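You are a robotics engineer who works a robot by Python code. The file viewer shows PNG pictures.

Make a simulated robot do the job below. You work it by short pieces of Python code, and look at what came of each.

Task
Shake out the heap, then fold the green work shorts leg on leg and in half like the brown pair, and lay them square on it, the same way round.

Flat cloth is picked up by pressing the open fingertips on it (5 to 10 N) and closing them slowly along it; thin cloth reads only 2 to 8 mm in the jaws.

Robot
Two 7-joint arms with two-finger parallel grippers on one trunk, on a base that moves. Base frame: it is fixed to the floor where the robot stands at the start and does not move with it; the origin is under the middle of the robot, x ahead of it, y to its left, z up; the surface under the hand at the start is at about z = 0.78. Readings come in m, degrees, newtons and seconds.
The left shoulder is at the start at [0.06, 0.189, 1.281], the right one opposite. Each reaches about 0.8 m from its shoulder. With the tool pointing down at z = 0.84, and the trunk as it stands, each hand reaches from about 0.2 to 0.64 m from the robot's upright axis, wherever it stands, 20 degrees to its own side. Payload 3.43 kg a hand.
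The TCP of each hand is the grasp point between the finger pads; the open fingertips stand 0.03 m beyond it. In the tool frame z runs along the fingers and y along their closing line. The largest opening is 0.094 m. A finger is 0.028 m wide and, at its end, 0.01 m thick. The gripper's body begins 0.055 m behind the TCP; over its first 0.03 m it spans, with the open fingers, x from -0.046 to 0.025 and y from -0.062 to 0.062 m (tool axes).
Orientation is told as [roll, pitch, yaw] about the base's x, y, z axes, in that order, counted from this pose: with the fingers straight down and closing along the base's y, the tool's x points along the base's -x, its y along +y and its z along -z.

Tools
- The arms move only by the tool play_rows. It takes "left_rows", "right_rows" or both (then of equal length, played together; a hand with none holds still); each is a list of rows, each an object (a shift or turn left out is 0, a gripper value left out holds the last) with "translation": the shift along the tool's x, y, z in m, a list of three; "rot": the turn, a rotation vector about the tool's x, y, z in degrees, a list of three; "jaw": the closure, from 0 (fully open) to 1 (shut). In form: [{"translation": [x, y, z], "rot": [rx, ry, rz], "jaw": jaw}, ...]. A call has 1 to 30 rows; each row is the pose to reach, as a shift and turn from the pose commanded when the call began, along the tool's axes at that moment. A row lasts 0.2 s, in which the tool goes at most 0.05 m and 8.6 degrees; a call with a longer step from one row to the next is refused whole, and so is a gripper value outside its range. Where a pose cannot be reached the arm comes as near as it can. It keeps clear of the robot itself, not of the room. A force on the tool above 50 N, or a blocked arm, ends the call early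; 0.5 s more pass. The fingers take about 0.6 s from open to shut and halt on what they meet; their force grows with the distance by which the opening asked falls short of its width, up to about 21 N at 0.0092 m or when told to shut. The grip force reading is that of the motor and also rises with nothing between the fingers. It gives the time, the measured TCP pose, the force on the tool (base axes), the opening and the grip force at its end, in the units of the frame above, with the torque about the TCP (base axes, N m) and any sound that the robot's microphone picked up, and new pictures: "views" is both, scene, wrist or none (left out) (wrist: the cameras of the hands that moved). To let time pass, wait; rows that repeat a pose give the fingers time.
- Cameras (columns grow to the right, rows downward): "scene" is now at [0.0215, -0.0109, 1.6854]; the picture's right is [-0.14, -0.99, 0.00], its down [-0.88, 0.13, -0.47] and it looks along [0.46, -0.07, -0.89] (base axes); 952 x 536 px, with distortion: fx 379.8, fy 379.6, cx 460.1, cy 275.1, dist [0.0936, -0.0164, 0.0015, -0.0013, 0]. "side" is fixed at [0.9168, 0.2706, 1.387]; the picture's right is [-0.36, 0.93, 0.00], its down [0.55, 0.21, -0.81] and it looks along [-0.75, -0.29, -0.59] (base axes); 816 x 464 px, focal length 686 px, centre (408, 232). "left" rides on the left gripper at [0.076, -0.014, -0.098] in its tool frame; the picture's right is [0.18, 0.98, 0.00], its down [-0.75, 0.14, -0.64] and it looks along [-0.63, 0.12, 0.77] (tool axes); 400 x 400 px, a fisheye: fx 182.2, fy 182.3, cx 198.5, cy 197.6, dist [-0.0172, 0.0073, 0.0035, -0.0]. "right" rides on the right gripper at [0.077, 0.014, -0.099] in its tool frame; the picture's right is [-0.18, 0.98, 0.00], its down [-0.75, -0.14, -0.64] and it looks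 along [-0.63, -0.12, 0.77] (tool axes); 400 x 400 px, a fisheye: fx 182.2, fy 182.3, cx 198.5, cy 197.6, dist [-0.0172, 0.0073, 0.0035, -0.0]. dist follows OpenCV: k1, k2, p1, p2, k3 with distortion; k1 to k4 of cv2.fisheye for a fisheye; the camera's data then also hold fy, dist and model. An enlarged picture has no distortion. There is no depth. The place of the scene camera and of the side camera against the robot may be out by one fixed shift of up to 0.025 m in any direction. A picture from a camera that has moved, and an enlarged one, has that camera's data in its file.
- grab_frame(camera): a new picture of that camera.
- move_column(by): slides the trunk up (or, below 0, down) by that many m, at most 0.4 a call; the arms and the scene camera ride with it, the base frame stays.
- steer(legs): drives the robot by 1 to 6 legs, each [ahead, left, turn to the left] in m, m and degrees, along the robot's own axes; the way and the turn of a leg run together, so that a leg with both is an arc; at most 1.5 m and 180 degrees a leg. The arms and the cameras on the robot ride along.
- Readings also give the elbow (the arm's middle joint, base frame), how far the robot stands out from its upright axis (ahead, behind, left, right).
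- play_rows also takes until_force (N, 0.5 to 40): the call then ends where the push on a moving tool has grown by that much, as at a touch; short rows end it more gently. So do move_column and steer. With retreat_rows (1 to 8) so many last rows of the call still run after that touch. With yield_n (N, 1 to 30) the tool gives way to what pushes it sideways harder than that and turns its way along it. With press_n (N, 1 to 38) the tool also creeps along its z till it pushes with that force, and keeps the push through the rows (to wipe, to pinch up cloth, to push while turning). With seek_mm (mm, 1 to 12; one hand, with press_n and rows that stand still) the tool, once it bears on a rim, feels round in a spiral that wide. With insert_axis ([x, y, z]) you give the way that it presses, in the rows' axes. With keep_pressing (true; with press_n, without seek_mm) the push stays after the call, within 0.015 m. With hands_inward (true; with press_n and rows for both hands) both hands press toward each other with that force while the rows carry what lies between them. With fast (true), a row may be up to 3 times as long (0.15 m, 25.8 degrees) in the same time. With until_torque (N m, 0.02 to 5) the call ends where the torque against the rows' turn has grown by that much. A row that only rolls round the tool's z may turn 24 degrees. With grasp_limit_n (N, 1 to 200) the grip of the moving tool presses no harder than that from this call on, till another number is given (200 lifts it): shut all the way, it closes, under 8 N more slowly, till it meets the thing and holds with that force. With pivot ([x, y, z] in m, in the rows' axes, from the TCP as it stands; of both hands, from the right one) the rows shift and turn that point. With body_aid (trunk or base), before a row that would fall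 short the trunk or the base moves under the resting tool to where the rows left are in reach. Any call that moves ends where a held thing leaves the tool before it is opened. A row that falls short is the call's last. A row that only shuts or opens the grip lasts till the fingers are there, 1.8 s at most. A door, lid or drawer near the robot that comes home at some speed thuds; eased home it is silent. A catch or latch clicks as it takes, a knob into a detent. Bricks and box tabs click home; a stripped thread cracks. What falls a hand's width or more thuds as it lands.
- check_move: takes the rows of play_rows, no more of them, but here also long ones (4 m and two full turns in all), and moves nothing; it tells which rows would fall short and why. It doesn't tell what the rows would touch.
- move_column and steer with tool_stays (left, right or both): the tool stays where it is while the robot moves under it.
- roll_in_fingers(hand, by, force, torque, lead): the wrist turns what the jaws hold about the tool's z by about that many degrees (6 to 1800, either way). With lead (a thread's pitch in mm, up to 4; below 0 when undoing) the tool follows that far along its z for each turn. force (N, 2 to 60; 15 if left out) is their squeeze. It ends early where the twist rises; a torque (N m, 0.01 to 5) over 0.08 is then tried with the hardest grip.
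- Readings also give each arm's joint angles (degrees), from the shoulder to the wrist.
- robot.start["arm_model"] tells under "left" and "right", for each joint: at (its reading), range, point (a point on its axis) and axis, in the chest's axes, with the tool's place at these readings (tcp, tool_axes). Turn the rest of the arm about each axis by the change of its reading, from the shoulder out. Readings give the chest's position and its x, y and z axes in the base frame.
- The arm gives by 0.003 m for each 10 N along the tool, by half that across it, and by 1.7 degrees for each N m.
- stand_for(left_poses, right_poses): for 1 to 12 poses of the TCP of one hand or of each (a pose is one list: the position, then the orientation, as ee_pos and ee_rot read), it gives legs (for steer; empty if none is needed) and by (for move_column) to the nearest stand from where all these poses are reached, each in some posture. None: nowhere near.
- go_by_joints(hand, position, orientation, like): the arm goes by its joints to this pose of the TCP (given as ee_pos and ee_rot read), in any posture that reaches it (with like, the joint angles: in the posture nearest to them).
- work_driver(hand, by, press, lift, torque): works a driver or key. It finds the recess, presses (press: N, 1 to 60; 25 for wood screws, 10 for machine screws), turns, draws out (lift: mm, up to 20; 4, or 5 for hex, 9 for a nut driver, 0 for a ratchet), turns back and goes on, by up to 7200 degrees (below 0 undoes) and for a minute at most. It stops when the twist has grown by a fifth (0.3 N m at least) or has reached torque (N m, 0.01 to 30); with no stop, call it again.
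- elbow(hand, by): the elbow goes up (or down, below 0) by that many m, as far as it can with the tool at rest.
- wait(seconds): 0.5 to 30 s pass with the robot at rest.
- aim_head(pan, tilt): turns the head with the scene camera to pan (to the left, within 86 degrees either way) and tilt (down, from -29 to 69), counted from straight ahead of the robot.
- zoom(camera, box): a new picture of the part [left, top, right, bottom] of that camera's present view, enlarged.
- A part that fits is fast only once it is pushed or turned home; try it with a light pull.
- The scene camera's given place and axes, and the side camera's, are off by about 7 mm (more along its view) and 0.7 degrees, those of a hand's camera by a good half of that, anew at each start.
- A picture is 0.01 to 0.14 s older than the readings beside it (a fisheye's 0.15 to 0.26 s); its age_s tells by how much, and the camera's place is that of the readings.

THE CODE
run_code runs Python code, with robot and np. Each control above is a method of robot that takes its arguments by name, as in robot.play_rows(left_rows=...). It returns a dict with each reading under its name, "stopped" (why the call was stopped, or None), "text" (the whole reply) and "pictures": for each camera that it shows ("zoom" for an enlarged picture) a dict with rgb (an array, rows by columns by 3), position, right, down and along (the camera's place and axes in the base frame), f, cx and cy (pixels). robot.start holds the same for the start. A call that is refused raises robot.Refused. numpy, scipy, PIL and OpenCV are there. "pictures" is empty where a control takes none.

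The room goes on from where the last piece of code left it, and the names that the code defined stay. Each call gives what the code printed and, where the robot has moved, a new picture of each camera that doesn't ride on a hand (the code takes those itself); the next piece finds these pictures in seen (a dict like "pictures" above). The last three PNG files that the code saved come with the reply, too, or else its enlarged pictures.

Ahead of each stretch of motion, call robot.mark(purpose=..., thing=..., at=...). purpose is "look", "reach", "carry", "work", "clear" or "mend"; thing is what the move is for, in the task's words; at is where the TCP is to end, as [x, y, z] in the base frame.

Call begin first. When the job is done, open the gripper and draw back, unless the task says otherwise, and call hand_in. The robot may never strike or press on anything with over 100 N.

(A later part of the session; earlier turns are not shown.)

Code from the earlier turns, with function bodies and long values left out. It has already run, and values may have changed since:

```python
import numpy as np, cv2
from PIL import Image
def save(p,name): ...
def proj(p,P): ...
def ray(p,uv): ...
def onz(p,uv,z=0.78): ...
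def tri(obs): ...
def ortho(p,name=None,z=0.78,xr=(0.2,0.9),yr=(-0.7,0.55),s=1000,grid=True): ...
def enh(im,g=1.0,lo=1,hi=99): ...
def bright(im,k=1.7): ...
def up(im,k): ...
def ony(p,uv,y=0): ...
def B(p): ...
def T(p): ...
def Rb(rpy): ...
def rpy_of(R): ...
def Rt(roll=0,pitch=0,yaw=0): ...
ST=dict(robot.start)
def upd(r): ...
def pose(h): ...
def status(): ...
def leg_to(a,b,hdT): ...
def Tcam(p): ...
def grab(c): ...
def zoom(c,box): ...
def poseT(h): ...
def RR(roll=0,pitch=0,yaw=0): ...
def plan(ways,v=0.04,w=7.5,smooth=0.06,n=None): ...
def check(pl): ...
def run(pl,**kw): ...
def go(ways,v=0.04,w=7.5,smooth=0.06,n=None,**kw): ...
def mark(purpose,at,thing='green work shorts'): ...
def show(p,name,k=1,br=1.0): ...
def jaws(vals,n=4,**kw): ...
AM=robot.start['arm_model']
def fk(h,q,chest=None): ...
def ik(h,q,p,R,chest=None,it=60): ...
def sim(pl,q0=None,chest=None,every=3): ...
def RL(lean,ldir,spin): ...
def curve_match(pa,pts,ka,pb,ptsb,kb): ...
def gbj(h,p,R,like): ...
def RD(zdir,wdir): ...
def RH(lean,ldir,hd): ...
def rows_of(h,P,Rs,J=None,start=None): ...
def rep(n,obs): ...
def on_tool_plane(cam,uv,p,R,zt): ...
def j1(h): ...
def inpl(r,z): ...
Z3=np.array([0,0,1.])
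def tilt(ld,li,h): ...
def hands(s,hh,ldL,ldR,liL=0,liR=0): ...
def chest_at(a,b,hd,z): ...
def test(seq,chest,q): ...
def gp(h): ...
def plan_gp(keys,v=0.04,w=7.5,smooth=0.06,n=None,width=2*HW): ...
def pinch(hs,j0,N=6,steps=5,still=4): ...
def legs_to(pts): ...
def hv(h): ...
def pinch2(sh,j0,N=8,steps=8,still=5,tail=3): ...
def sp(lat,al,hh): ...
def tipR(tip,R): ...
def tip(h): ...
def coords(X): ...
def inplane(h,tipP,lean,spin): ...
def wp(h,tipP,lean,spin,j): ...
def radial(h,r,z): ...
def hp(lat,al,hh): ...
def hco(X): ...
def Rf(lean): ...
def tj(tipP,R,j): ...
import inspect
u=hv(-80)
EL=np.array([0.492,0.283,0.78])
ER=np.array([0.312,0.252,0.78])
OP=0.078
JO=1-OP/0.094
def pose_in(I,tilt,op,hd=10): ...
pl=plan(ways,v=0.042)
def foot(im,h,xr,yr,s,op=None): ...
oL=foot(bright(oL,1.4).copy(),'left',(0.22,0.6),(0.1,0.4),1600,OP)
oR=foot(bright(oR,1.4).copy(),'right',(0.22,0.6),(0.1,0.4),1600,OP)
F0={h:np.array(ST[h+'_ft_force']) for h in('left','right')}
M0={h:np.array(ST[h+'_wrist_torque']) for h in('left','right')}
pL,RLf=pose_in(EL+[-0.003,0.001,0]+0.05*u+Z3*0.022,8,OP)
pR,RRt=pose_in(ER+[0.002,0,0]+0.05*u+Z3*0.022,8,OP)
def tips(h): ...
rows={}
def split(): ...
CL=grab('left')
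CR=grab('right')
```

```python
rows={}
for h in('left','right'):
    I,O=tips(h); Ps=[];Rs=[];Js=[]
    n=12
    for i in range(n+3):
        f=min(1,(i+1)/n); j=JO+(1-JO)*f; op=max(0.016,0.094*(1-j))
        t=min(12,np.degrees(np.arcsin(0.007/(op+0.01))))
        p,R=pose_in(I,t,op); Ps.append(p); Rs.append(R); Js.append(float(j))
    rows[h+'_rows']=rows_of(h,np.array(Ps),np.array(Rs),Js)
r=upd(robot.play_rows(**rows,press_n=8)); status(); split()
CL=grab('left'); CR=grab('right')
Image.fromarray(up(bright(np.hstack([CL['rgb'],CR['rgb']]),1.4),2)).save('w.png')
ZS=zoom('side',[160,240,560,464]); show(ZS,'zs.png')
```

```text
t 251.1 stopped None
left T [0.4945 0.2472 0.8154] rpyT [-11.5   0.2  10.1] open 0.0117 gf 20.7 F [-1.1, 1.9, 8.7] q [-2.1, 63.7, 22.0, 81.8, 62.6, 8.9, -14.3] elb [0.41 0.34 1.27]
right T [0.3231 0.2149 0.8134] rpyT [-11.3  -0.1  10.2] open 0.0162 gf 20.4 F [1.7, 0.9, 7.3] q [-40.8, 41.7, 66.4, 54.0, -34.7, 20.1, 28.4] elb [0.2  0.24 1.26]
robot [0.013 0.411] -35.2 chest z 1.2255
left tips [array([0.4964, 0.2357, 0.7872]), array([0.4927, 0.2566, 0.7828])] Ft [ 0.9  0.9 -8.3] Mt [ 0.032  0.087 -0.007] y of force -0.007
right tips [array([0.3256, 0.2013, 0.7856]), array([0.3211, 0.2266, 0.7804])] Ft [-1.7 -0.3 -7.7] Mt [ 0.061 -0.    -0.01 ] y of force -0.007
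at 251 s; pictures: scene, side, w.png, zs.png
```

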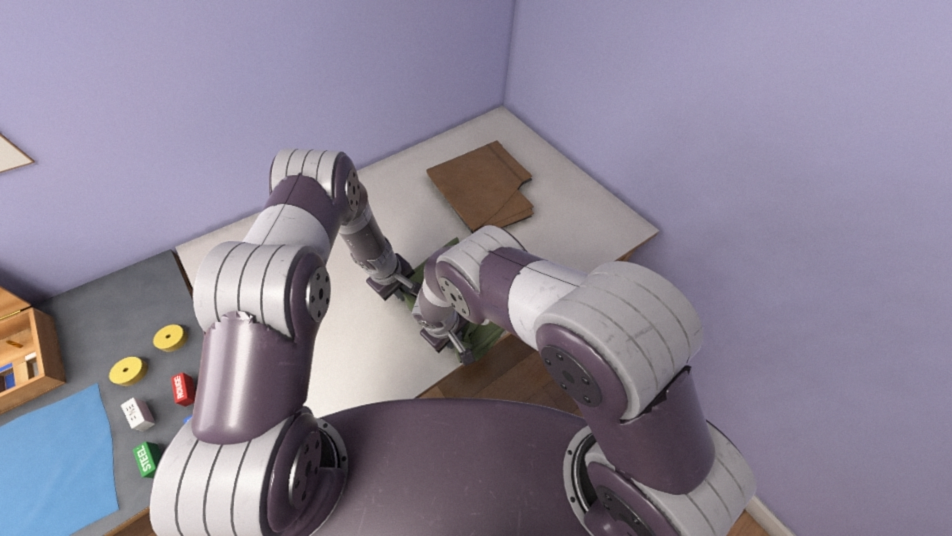

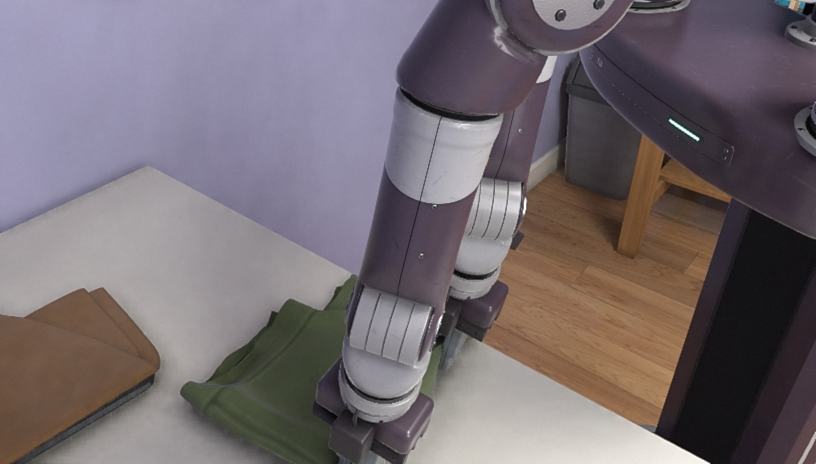

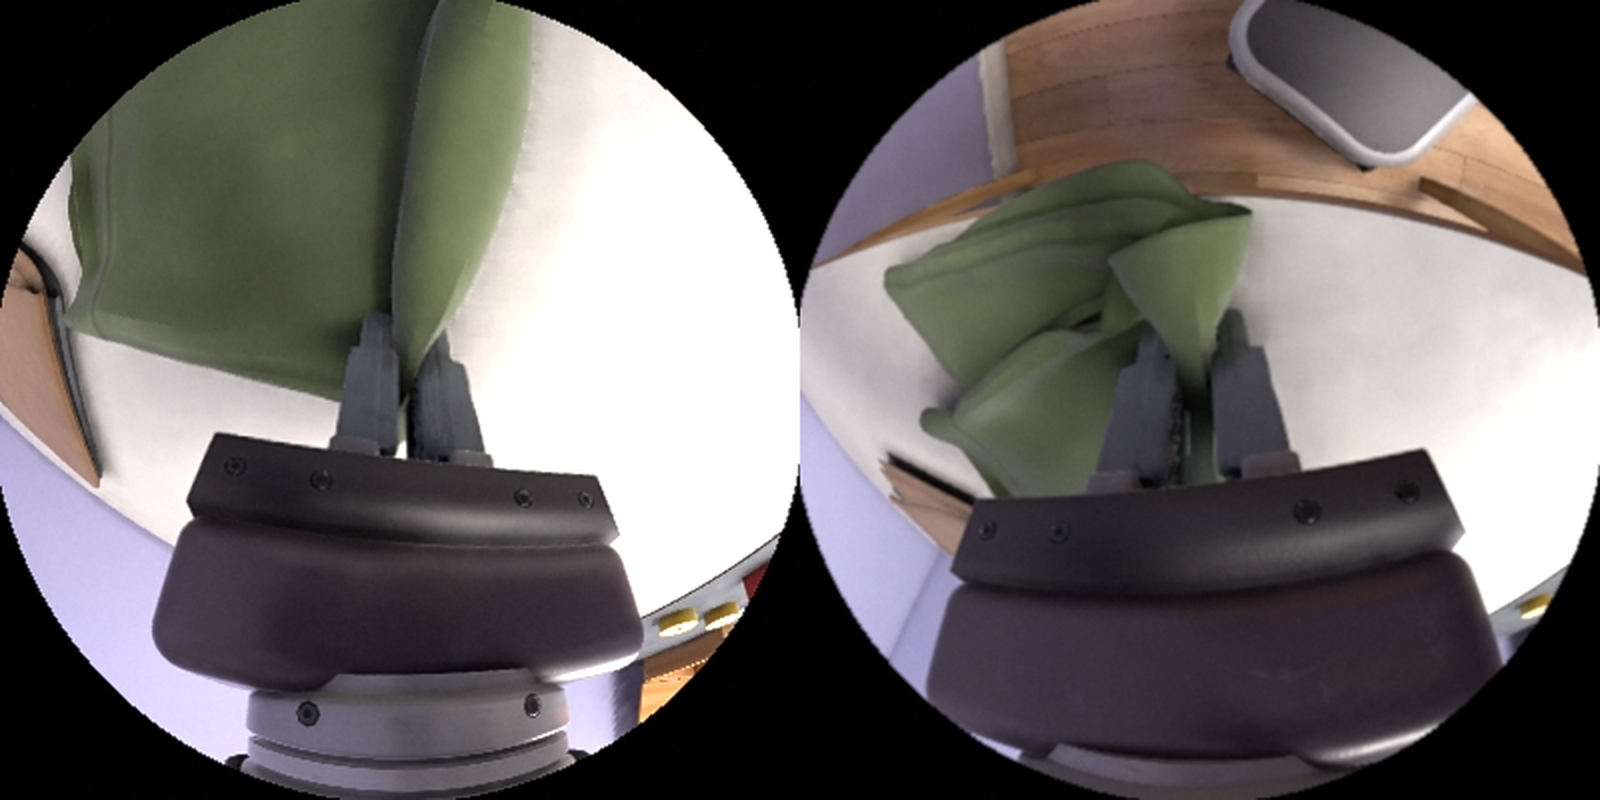

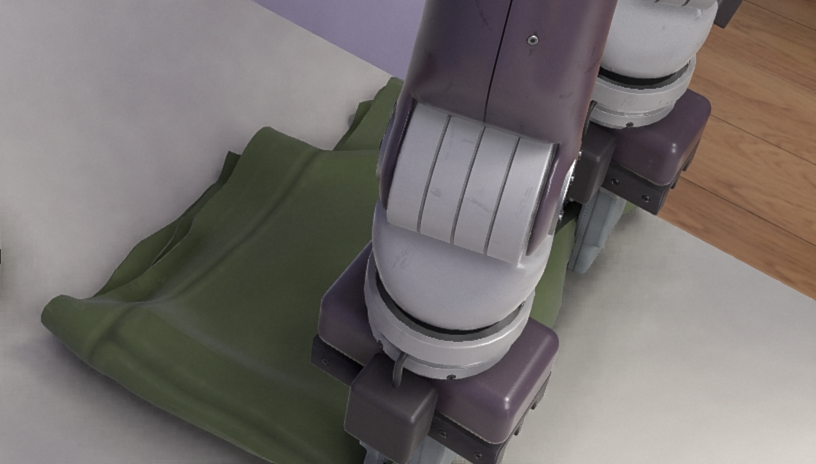

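```python
G={h:tip(h).copy() for h in('left','right')}; print(G, np.linalg.norm(G['left']-G['right']))
mark('carry',[0.79,-0.08,0.84])
R1=RL(16,-80,10)
ways={h:[tipR(G[h]+0.025*u+Z3*0.09,R1)] for h in G}
r=go(ways,v=0.022); status()
CL=grab('left'); CR=grab('right')
Image.fromarray(up(bright(np.hstack([CL['rgb'],CR['rgb']]),1.4),2)).save('w.png')
Z=zoom('scene',[340,200,560,390]); show(Z,'z.png')
```

```text
{'left': array([0.49540079, 0.24134351, 0.78600244]), 'right': array([0.32421006, 0.20914411, 0.78398161])} 0.17420433799652507
["left joints allow a turn about the tool's z of: [200.0, -190.0]", "right joints allow a turn about the tool's z of: [150.0, -230.0]", 'stops so far: 1']
t 253.0 stopped None
left T [0.4988 0.2234 0.9024] rpyT [-15.7  -0.1  10.2] open 0.0108 gf 20.1 F [-1.5, 0.4, -0.3] q [-3.2, 50.5, 19.6, 91.9, 60.3, 11.7, -10.1] elb [0.39 0.35 1.35]
right T [0.326  0.1913 0.8994] rpyT [-16.1   0.1   9.9] open 0.015 gf 17.8 F [1.0, -0.7, -1.2] q [-39.9, 23.6, 68.2, 64.8, -37.7, 26.9, 29.1] elb [0.18 0.24 1.33]
robot [0.013 0.411] -35.2 chest z 1.2251
at 253 s; pictures: scene, side, w.png, z.png
```

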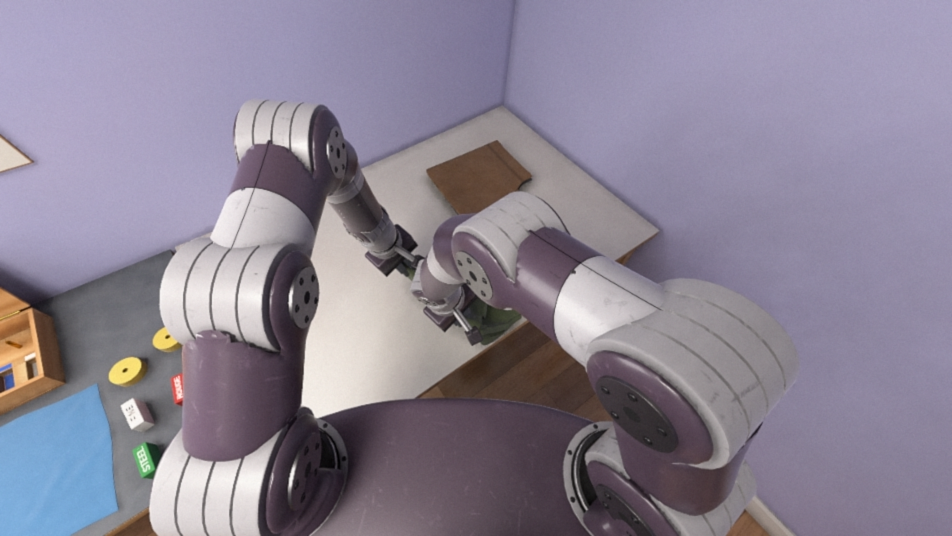

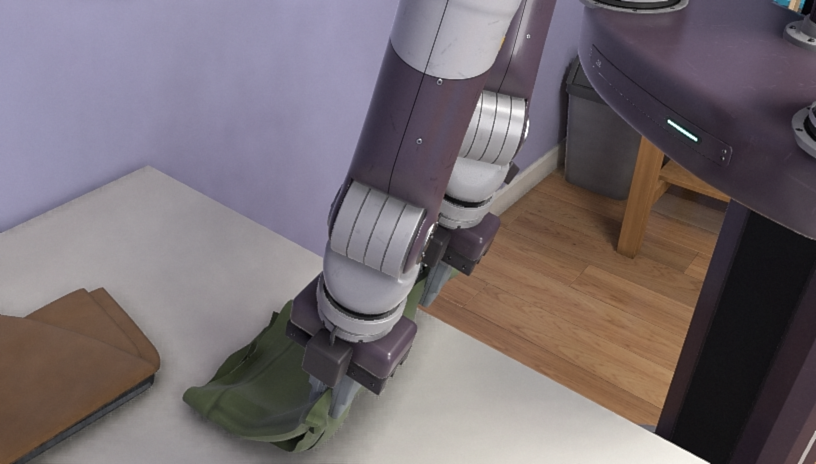

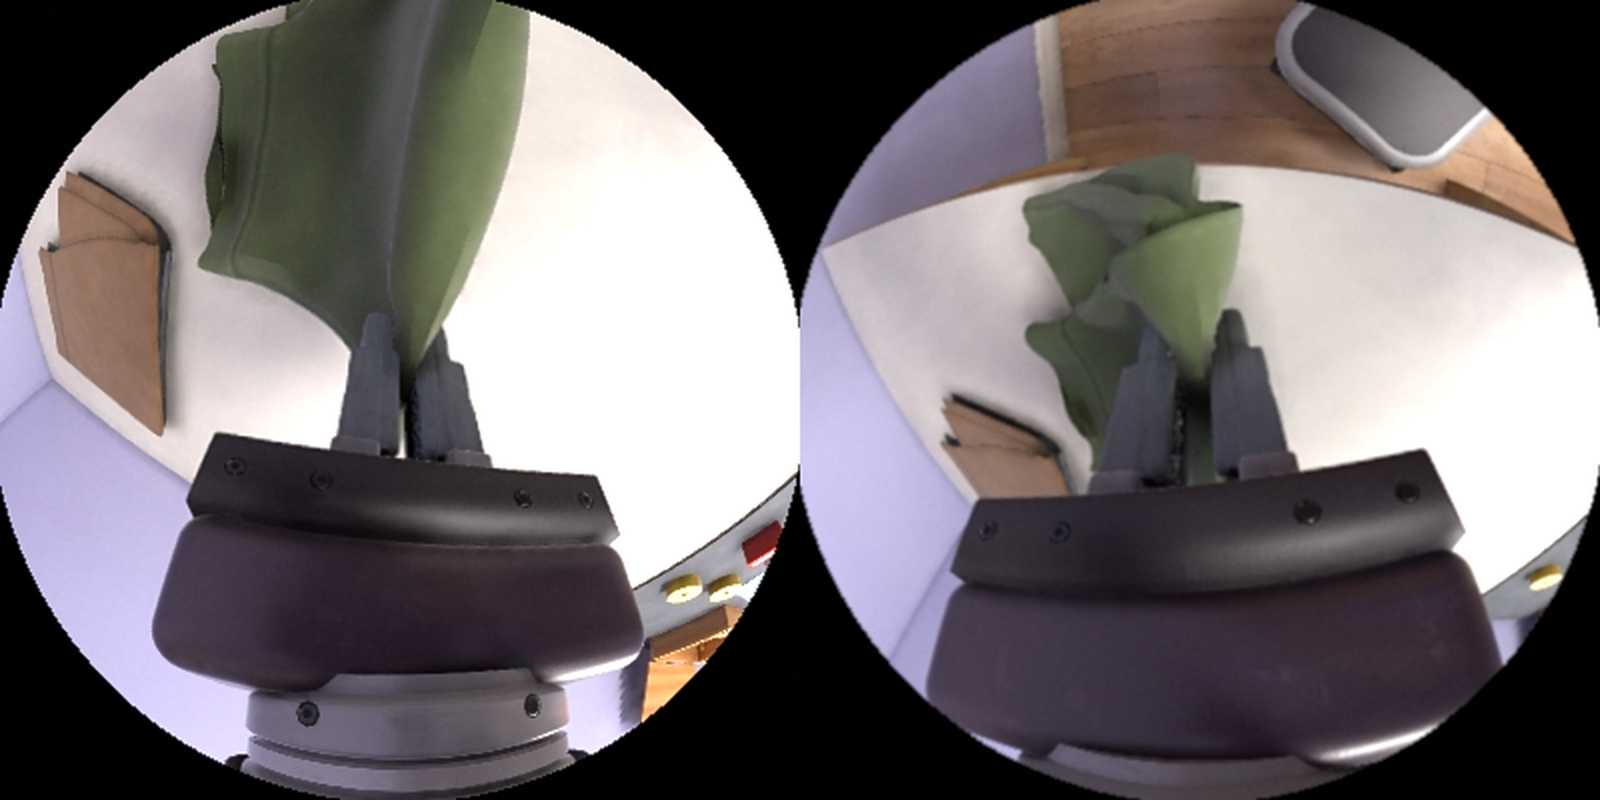

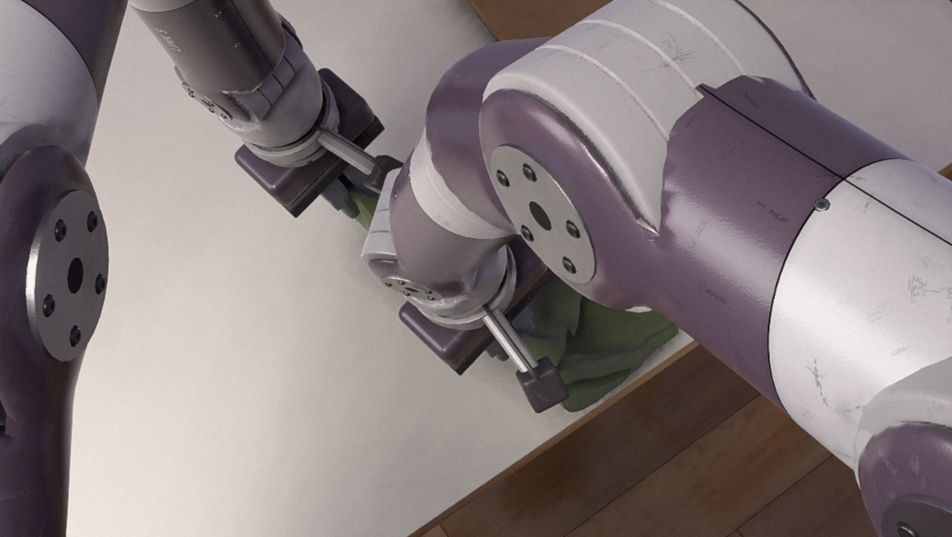

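```python
ZS=zoom('side',[170,330,410,464]); show(ZS,'zs.png',1,1.5)
ZR=zoom('right',[90,60,250,220]); show(ZR,'zr.png',2,1.5)
```

```text
at 253 s; pictures: zs.png, zr.png
```

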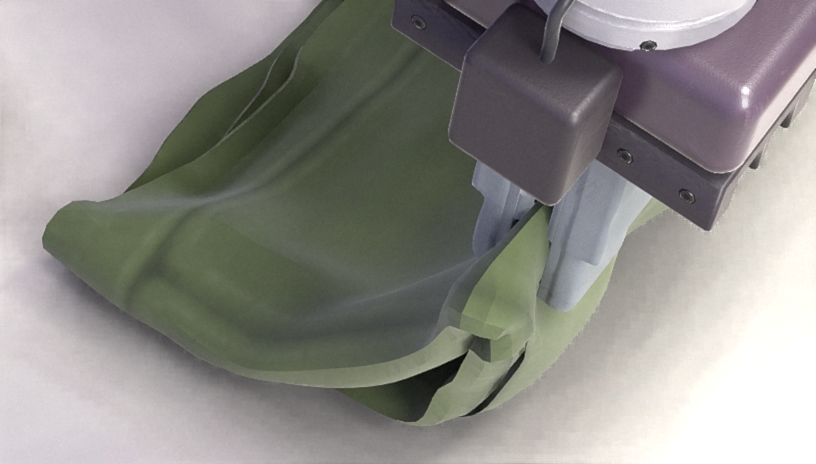

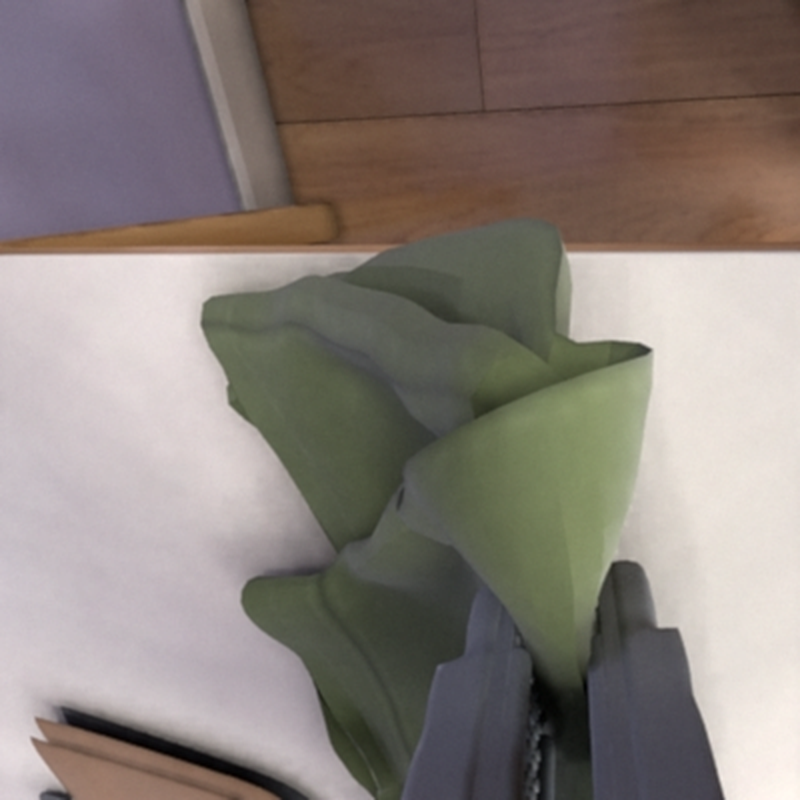

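```python
Gp=np.array([[0.546,0.289],[0.574,0.025],[0.40,0.008],[0.289,0.034],[0.261,0.238]]); Bp=np.array([[0.845,-0.04],[0.828,-0.312],[0.635,-0.298],[0.517,-0.205],[0.563,-0.017]])
def rigid(A,Bq):
    a=A-A.mean(0); b=Bq-Bq.mean(0); th=np.arctan2((a[:,0]*b[:,1]-a[:,1]*b[:,0]).sum(),(a*b).sum()); Rm=np.array([[np.cos(th),-np.sin(th)],[np.sin(th),np.cos(th)]])
    return th,Rm,Bq.mean(0)-Rm@A.mean(0)
off=np.array([-0.008,0.002])
th,Rm,tt=rigid(Gp+off,Bp+np.array([-0.010,0.005])); print(np.degrees(th),((Gp+off)@Rm.T+tt-Bp-np.array([-0.010,0.005])).round(3))
END={h:np.r_[Rm@G[h][:2]+tt,0.812] for h in G}; print(END)
HD=10+np.degrees(th); u2=hv(HD-90)
def stroke(h,lean0=25,lean1=28,L=0.27,H=0.22,n=8):
    return [(END[h]+u2*L*(1-f)+Z3*H*(1-f),RL(lean0+(lean1-lean0)*f,HD-90,HD)) for f in np.linspace(0,1,n)]
for hd in(-35,-45,-55):
  for b in(0.08,0.04,0.0,-0.04):
    for z in(1.2255,1.30):
        ch=chest_at(0.205,b,hd,z); o=[]
        for h in G:
            q=np.array(ST[h+'_joint angles']); es=[]; qs=[]; eb=[]
            for tp,R in stroke(h):
                q,e=ik(h,q,tp-0.03*R[:,2],R,ch,it=100); es.append(e); qs.append(q); eb.append(fk(h,q,ch)[2][3][1])
            qs=np.array(qs); o.append('%s e%.3f,%.3f J6 %.0f..%.0f J1 %.0f..%.0f J4min %.0f elb %.2f'%(h[0],es[0],max(es[1:]),qs[:,5].min(),qs[:,5].max(),qs[:,0].min(),qs[:,0].max(),qs[:,3].min(),min(eb)))
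        print(hd,b,z,' | '.join(o))
print(AM['right']['range'])
```

```text
-15.096054253893872 [[ 0.004 -0.004]
 [-0.02   0.005]
 [ 0.     0.02 ]
 [ 0.018 -0.019]
 [-0.002 -0.002]]
{'left': array([ 0.78530973, -0.07629975,  0.812     ]), 'right': array([ 0.61164075, -0.06280338,  0.812     ])}
-35 0.08 1.2255 l e0.015,0.000 J6 31..55 J1 -13..14 J4min 40 elb -0.03 | r e0.000,0.000 J6 50..55 J1 -53..-20 J4min 37 elb -0.17
-35 0.08 1.3 l e0.012,0.000 J6 31..55 J1 -13..14 J4min 29 elb -0.04 | r e0.000,0.000 J6 45..55 J1 -53..-20 J4min 26 elb -0.18
-35 0.04 1.2255 l e0.001,0.000 J6 32..55 J1 -10..19 J4min 47 elb -0.06 | r e0.000,0.002 J6 52..55 J1 -57..-24 J4min 41 elb -0.19
-35 0.04 1.3 l e0.000,0.000 J6 30..50 J1 -10..19 J4min 45 elb -0.06 | r e0.000,0.007 J6 47..55 J1 -57..-24 J4min 31 elb -0.19
-35 0.0 1.2255 l e0.000,0.000 J6 31..48 J1 -7..24 J4min 63 elb -0.08 | r e0.000,0.011 J6 54..55 J1 -61..-29 J4min 48 elb -0.21
-35 0.0 1.3 l e0.000,0.000 J6 30..42 J1 -7..24 J4min 61 elb -0.09 | r e0.000,0.017 J6 48..55 J1 -61..-29 J4min 36 elb -0.21
-35 -0.04 1.2255 l e0.000,0.000 J6 32..44 J1 -4..29 J4min 73 elb -0.10 | r e0.000,0.021 J6 55..55 J1 -65..-34 J4min 56 elb -0.23
-35 -0.04 1.3 l e0.000,0.000 J6 30..38 J1 -4..29 J4min 64 elb -0.11 | r e0.000,0.027 J6 50..55 J1 -65..-34 J4min 39 elb -0.23
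-45 0.08 1.2255 l e0.000,0.000 J6 29..53 J1 -2..27 J4min 51 elb -0.05 | r e0.000,0.004 J6 52..55 J1 -60..-29 J4min 41 elb -0.17
-45 0.08 1.3 l e0.000,0.000 J6 28..47 J1 -2..27 J4min 48 elb -0.06 | r e0.000,0.011 J6 49..55 J1 -60..-29 J4min 27 elb -0.17
-45 0.04 1.2255 l e0.000,0.000 J6 29..46 J1 1..32 J4min 66 elb -0.07 | r e0.000,0.011 J6 53..55 J1 -64..-34 J4min 47 elb -0.19
-45 0.04 1.3 l e0.000,0.000 J6 28..40 J1 1..32 J4min 63 elb -0.08 | r e0.000,0.019 J6 50..55 J1 -64..-34 J4min 32 elb -0.19
-45 0.0 1.2255 l e0.000,0.000 J6 30..42 J1 4..37 J4min 76 elb -0.09 | r e0.000,0.020 J6 54..55 J1 -68..-38 J4min 54 elb -0.20
-45 0.0 1.3 l e0.000,0.000 J6 28..36 J1 4..37 J4min 67 elb -0.10 | r e0.000,0.027 J6 52..55 J1 -68..-38 J4min 36 elb -0.21
-45 -0.04 1.2255 l e0.000,0.000 J6 30..39 J1 8..42 J4min 81 elb -0.11 | r e0.000,0.030 J6 55..55 J1 -72..-43 J4min 52 elb -0.22
-45 -0.04 1.3 l e0.000,0.000 J6 28..33 J1 8..42 J4min 67 elb -0.12 | r e0.000,0.038 J6 53..55 J1 -72..-43 J4min 38 elb -0.22
-55 0.08 1.2255 l e0.000,0.000 J6 28..45 J1 9..40 J4min 67 elb -0.07 | r e0.001,0.013 J6 51..55 J1 -68..-38 J4min 54 elb -0.16
-55 0.08 1.3 l e0.000,0.000 J6 27..38 J1 9..40 J4min 65 elb -0.08 | r e0.000,0.022 J6 54..55 J1 -67..-38 J4min 31 elb -0.16
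-55 0.04 1.2255 l e0.000,0.000 J6 29..40 J1 12..46 J4min 77 elb -0.09 | r e0.000,0.020 J6 52..55 J1 -71..-42 J4min 53 elb -0.18
-55 0.04 1.3 l e0.000,0.000 J6 27..34 J1 12..46 J4min 68 elb -0.10 | r e0.000,0.029 J6 54..55 J1 -71..-42 J4min 34 elb -0.18
-55 0.0 1.2255 l e0.000,0.000 J6 29..38 J1 16..51 J4min 83 elb -0.11 | r e0.001,0.028 J6 54..55 J1 -75..-46 J4min 52 elb -0.20
-55 0.0 1.3 l e0.000,0.000 J6 27..31 J1 16..51 J4min 67 elb -0.12 | r e0.000,0.037 J6 55..55 J1 -75..-46 J4min 37 elb -0.20
-55 -0.04 1.2255 l e0.000,0.000 J6 30..36 J1 20..57 J4min 81 elb -0.13 | r e0.003,0.037 J6 55..55 J1 -79..-51 J4min 52 elb -0.22
-55 -0.04 1.3 l e0.000,0.000 J6 28..32 J1 20..57 J4min 65 elb -0.14 | r e0.000,0.047 J6 55..55 J1 -79..-51 J4min 32 elb -0.22
[[-129.0, 129.0], [-18.0, 155.0], [-26.0, 95.0], [2.0, 147.0], [-164.0, 164.0], [-115.0, 55.0], [-172.0, 172.0]]
at 253 s; pictures: none, as the robot has not moved
```

```python
th=np.radians(-13); Rm=np.array([[np.cos(th),-np.sin(th)],[np.sin(th),np.cos(th)]])
tt=(Bp+np.array([-0.010,0.005])).mean(0)-Rm@(Gp+off).mean(0)
print(((Gp+off)@Rm.T+tt-Bp-np.array([-0.010,0.005])).round(3))
END={h:np.r_[Rm@G[h][:2]+tt,0.812] for h in G}; print(END)
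HD=-3; u2=hv(HD-90)
LE={'left':(25,17),'right':(16,16)}
def stroke(h,L=0.27,H=0.235,n=8):
    l0,l1=LE[h]
    return [(END[h]+u2*L*(1-f)+Z3*H*(1-f),RL(l0+(l1-l0)*f,HD-90,HD)) for f in np.linspace(0,1,n)]
STAND=(0.205,0.03,-35.2)
ch=chest_at(*STAND,1.2255)
for h in G:
    q=np.array(ST[h+'_joint angles'])
    for tp,R in stroke(h):
        q,e=ik(h,q,tp-0.03*R[:,2],R,ch,it=100); print(h,tp.round(3),q.round(),round(e,4),fk(h,q,ch)[2][3].round(2))
D=np.array([STAND[0]-0.013,STAND[1]-0.411,0])
ways={}
for h in G:
    tp,R=stroke(h)[0]; tp=tp-D; print(h,tp)
    ways[h]=[tipR(G[h]+0.11*u+Z3*0.215+[0.01,0,0],RL((16+LE[h][0])/2,-84,6)),tipR(tp,R)]
pl=plan(ways,v=0.025,smooth=0.1); sim(pl); print(check(pl)['text'][:300])
```

```text
[[-0.     0.002]
 [-0.016  0.01 ]
 [ 0.004  0.019]
 [ 0.02  -0.024]
 [-0.008 -0.007]]
{'left': array([ 0.78182584, -0.07205682,  0.812     ]), 'right': array([ 0.60777943, -0.06492141,  0.812     ])}
left [ 0.768 -0.342  1.047] [ -8.  73. -14.  53.  23.  54.  29.] 0.0001 [ 0.58 -0.06  1.33]
left [ 0.77  -0.303  1.013] [ -6.  68. -11.  65.  26.  46.  21.] 0.0 [ 0.59 -0.05  1.34]
left [ 0.772 -0.265  0.98 ] [-3. 66. -8. 72. 29. 40. 14.] 0.0 [ 0.6  -0.03  1.34]
left [ 0.774 -0.226  0.946] [ 0. 66. -6. 77. 33. 35.  6.] 0.0 [ 0.61 -0.02  1.34]
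left [ 0.776 -0.188  0.913] [ 4. 66. -3. 80. 36. 31. -2.] 0.0 [ 0.62 -0.01  1.33]
left [ 0.778 -0.149  0.879] [  7.  68.  -1.  82.  39.  28. -10.] 0.0 [0.63 0.01 1.32]
left [ 0.78  -0.111  0.846] [ 11.  70.   2.  82.  42.  26. -17.] 0.0 [0.65 0.02 1.3 ]
left [ 0.782 -0.072  0.812] [ 15.  74.   3.  80.  44.  24. -24.] 0.0 [0.66 0.04 1.27]
right [ 0.594 -0.335  1.047] [-21.  25.  41.  59. -20.  53.   1.] 0.0 [ 0.36 -0.21  1.4 ]
right [ 0.596 -0.296  1.013] [-26.  27.  44.  60. -21.  50.   7.] 0.0 [ 0.37 -0.19  1.39]
right [ 0.598 -0.258  0.98 ] [-31.  30.  46.  59. -22.  47.  14.] 0.0 [ 0.38 -0.18  1.37]
right [ 0.6   -0.219  0.946] [-36.  34.  47.  57. -23.  46.  20.] 0.0 [ 0.39 -0.16  1.35]
right [ 0.602 -0.18   0.913] [-40.  40.  47.  53. -23.  45.  25.] 0.0 [ 0.4  -0.13  1.32]
right [ 0.604 -0.142  0.879] [-45.  47.  46.  48. -22.  45.  30.] 0.0 [ 0.41 -0.11  1.29]
right [ 0.606 -0.103  0.846] [-50.  55.  43.  43. -21.  46.  33.] 0.0001 [ 0.42 -0.09  1.26]
right [ 0.608 -0.065  0.812] [-54.  66.  38.  36. -20.  48.  36.] 0.0002 [ 0.42 -0.06  1.22]
left [0.57569513 0.03931321 1.047     ]
right [0.40164872 0.04644862 1.047     ]
left 0 [-3. 52. 16. 93. 56. 13. -6.] err 0.000 dq 4 elb [0.4  0.35 1.35]
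left 3 [-5. 51.  4. 96. 39. 19. 12.] err 0.000 dq 5 elb [0.38 0.35 1.39]
left 6 [-7. 52. -3. 90. 30. 28. 23.] err 0.000 dq 3 elb [0.37 0.35 1.4 ]
left 9 [-8. 62. -9. 71. 26. 43. 26.] err 0.000 dq 8 elb [0.38 0.33 1.37]
left 11 [ -8.  70. -13.  56.  24.  52.  28.] err 0.000 dq 6 elb [0.39 0.32 1.34]
right 0 [-39.  23.  67.  66. -37.  28.  27.] err 0.000 dq 2 elb [0.18 0.23 1.34]
right 3 [-33.  16.  61.  72. -31.  32.  16.] err 0.000 dq 4 elb [0.16 0.21 1.38]
right 6 [-27.  14.  54.  72. -25.  39.   6.] err 0.000 dq 3 elb [0.15 0.19 1.41]
right 9 [-23.  20.  46.  65. -21.  48.   3.] err 0.000 dq 3 elb [0.16 0.18 1.41]
right 11 [-22.  24.  42.  60. -20.  53.   2.] err 0.000 dq 2 elb [0.17 0.17 1.4 ]
every row is in reach
every row is in reach
at 253 s; pictures: scene, side
```

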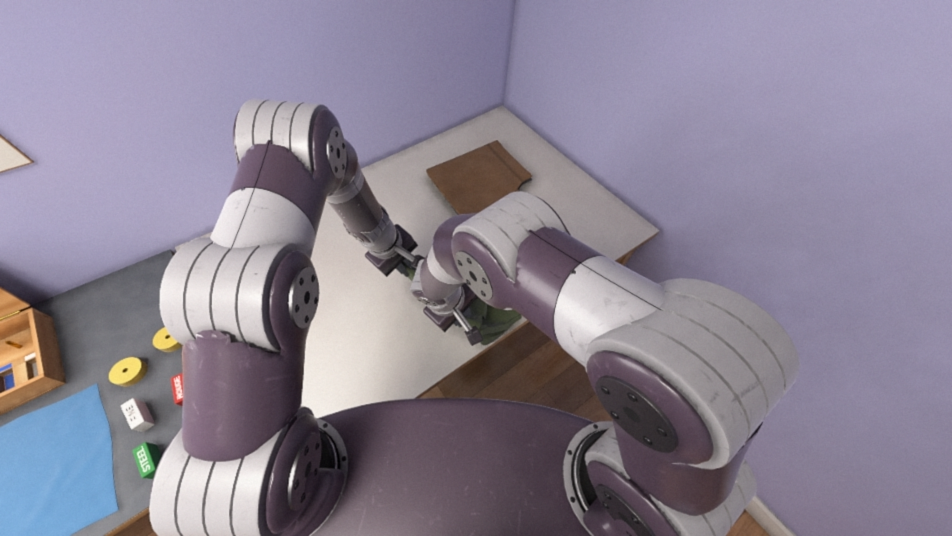

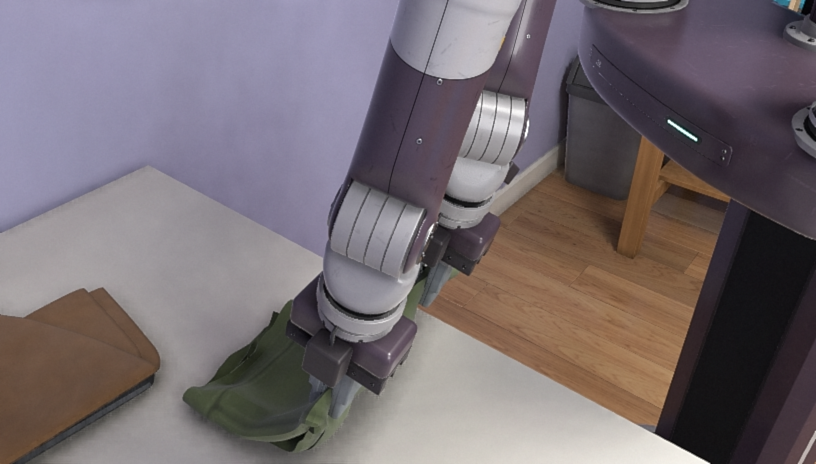

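```python
r=run(pl); status()
CL=grab('left'); CR=grab('right')
Image.fromarray(up(bright(np.hstack([CL['rgb'],CR['rgb']]),1.4),2)).save('w.png')
ZS=zoom('side',[60,100,560,464]); show(ZS,'zs.png',1,1.4)
```

```text
["left joints allow a turn about the tool's z of: [200.0, -140.0]", "right joints allow a turn about the tool's z of: [170.0, -170.0]", 'stops so far: 1']
t 256.1 stopped None
left T [0.5756 0.0528 1.0756] rpyT [-25.   -0.3  -2.8] open 0.0105 gf 19.5 F [-0.3, 0.1, -0.3] q [-8.5, 67.0, -9.9, 57.7, 24.2, 50.6, 27.7] elb [0.39 0.32 1.35]
right T [0.4017 0.0548 1.0766] rpyT [-16.   -0.1  -2.8] open 0.015 gf 18.1 F [0.2, -0.2, -1.8] q [-21.9, 23.0, 42.0, 61.5, -20.2, 52.2, 1.8] elb [0.17 0.17 1.41]
robot [0.013 0.411] -35.2 chest z 1.2254
at 257 s; pictures: scene, side, w.png, zs.png
```

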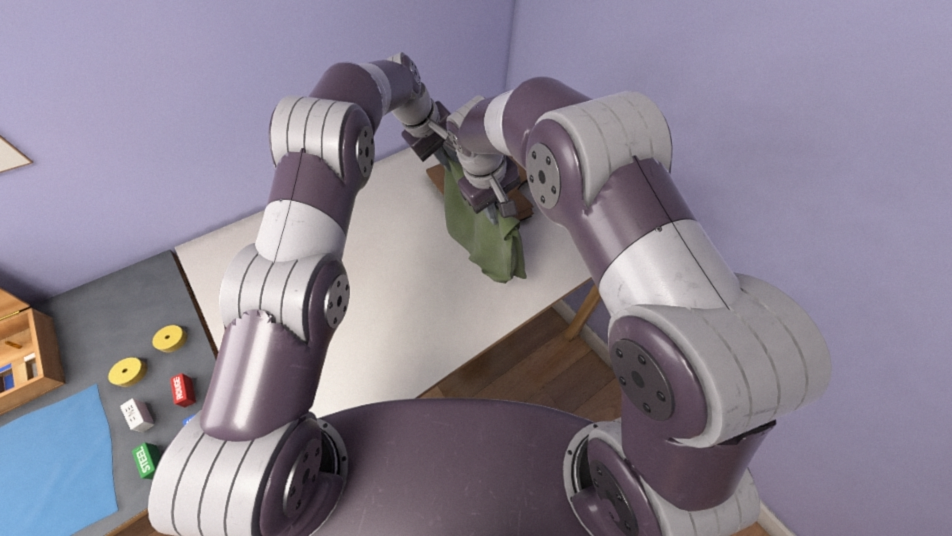

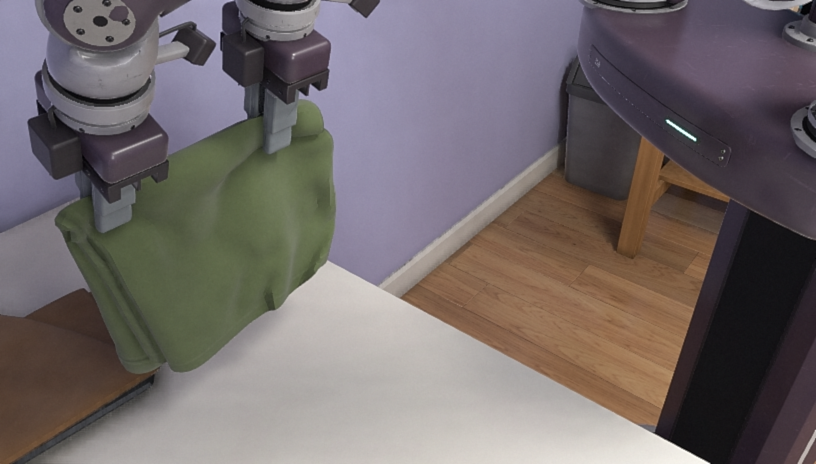

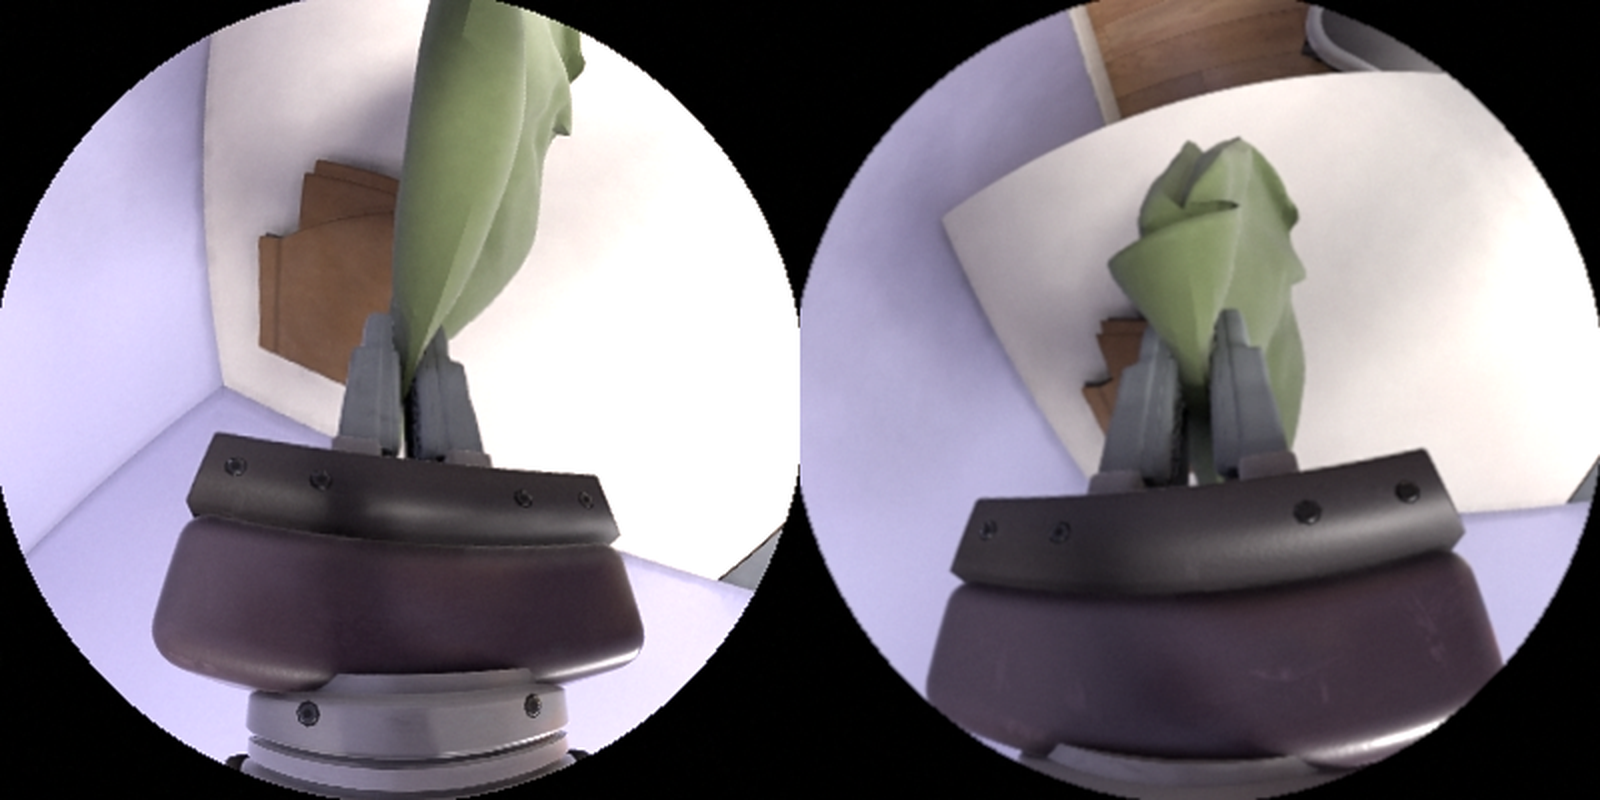

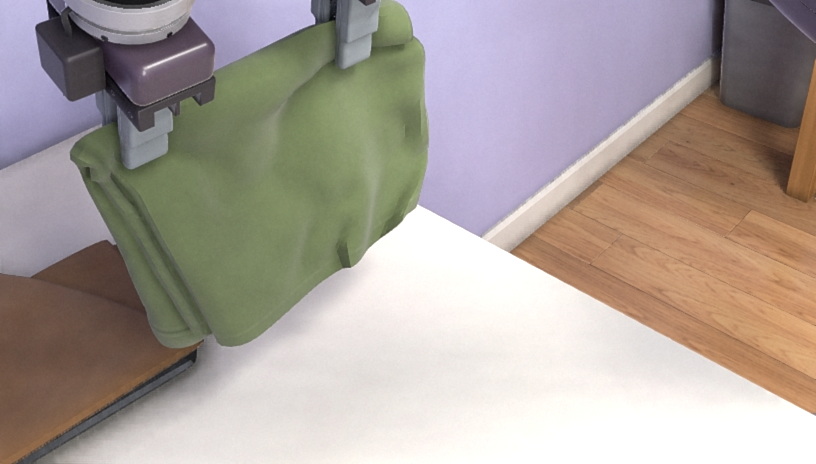

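```python
S=grab('side'); P=grab('scene')
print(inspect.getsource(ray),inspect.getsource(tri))
for uv in((135,372),(180,372),(275,308),(56,218)):
    o,d=ray(S,uv) if isinstance(ray(S,uv),tuple) else (S['position'],ray(S,uv))
    print(uv,[ (o+d*(b-o[1])/d[1]).round(3) for b in(0.0,0.02,0.04,0.06)])
print(legs_to([STAND]))
Z=zoom('scene',[400,130,600,310]); show(Z,'z.png',1,1.4)
```

```text
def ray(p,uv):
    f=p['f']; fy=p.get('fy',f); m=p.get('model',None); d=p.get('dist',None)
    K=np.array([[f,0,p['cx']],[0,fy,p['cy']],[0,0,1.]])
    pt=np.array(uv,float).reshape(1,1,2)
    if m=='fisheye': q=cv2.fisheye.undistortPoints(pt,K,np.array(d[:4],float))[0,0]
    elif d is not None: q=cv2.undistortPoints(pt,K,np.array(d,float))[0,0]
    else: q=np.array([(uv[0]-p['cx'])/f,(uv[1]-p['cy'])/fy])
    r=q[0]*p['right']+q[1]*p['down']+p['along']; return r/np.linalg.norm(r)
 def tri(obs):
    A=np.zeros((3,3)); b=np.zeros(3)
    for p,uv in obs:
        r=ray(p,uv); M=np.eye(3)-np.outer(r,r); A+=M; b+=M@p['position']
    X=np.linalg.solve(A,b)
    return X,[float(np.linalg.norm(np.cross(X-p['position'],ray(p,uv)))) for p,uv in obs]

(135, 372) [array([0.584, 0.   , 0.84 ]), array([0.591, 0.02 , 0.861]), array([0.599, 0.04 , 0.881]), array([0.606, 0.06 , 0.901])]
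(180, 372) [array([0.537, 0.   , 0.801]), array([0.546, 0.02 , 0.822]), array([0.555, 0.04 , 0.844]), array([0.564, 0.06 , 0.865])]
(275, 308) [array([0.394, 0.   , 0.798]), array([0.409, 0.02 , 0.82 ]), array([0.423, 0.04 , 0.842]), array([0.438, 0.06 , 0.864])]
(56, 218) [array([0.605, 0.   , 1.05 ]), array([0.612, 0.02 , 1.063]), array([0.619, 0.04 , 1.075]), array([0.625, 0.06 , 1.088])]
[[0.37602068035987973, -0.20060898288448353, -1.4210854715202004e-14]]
at 260 s; pictures: z.png
```

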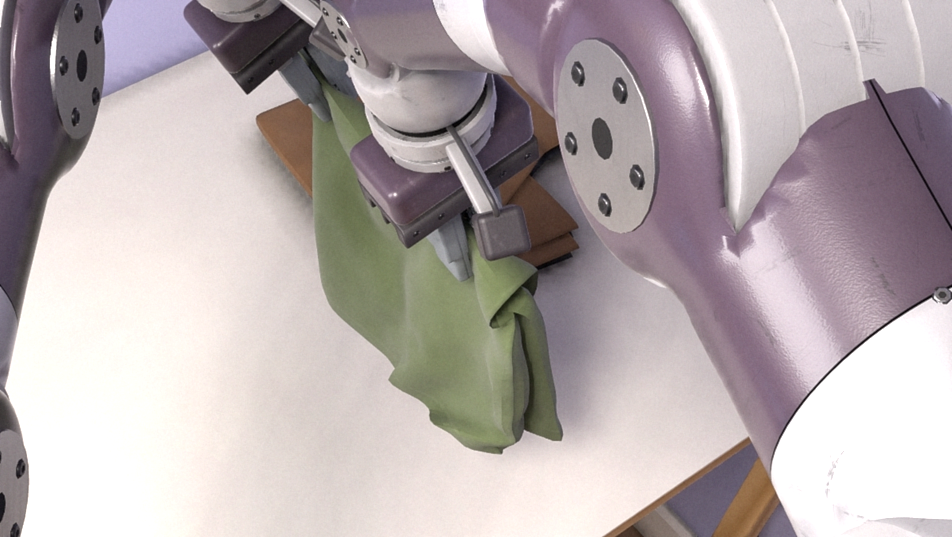

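```python
mark('carry',stroke('left')[0][0]+Z3*0.028)
r=upd(robot.steer(legs=legs_to([STAND]))); status(); print(r['text'][-400:])
CL=grab('left'); CR=grab('right')
Image.fromarray(up(bright(np.hstack([CL['rgb'],CR['rgb']]),1.4),2)).save('w.png')
```

```text
t 263.1 stopped None
left T [ 0.7727 -0.336   1.0746] rpyT [-24.9  -0.2  -3. ] open 0.0105 gf 19.6 F [-0.3, -0.2, -0.2] q [-8.5, 67.2, -10.0, 57.4, 24.1, 50.7, 27.8] elb [ 0.59 -0.07  1.34]
right T [ 0.5985 -0.3335  1.0756] rpyT [-16.   0.  -3.] open 0.015 gf 17.7 F [0.2, -0.2, -1.8] q [-21.9, 23.1, 41.9, 61.4, -20.1, 52.2, 1.8] elb [ 0.37 -0.22  1.41]
robot [0.211 0.022] -35.6 chest z 1.2254
_joint angles: [-21.9, 23.1, 41.9, 61.4, -20.1, 52.2, 1.8]
right_elbow: [0.2798, -0.322, 1.4069]
trunk travel left (down, up): [-0.798, 0.192]
robot x, y, heading: [0.2073, -0.0449, -53.7]
stands out: [0.7, 0.25, 0.26, 0.27]
chest position: [0.2103, -0.0491, 1.2254]
chest axes: [[0.5951, -0.8037, -0.0036], [0.8037, 0.5951, 0.0001], [0.0021, -0.003, 1.0]]
head pan, tilt: [0.1, 57.9]
stops so far: 1
at 263 s; pictures: scene, side, w.png
```

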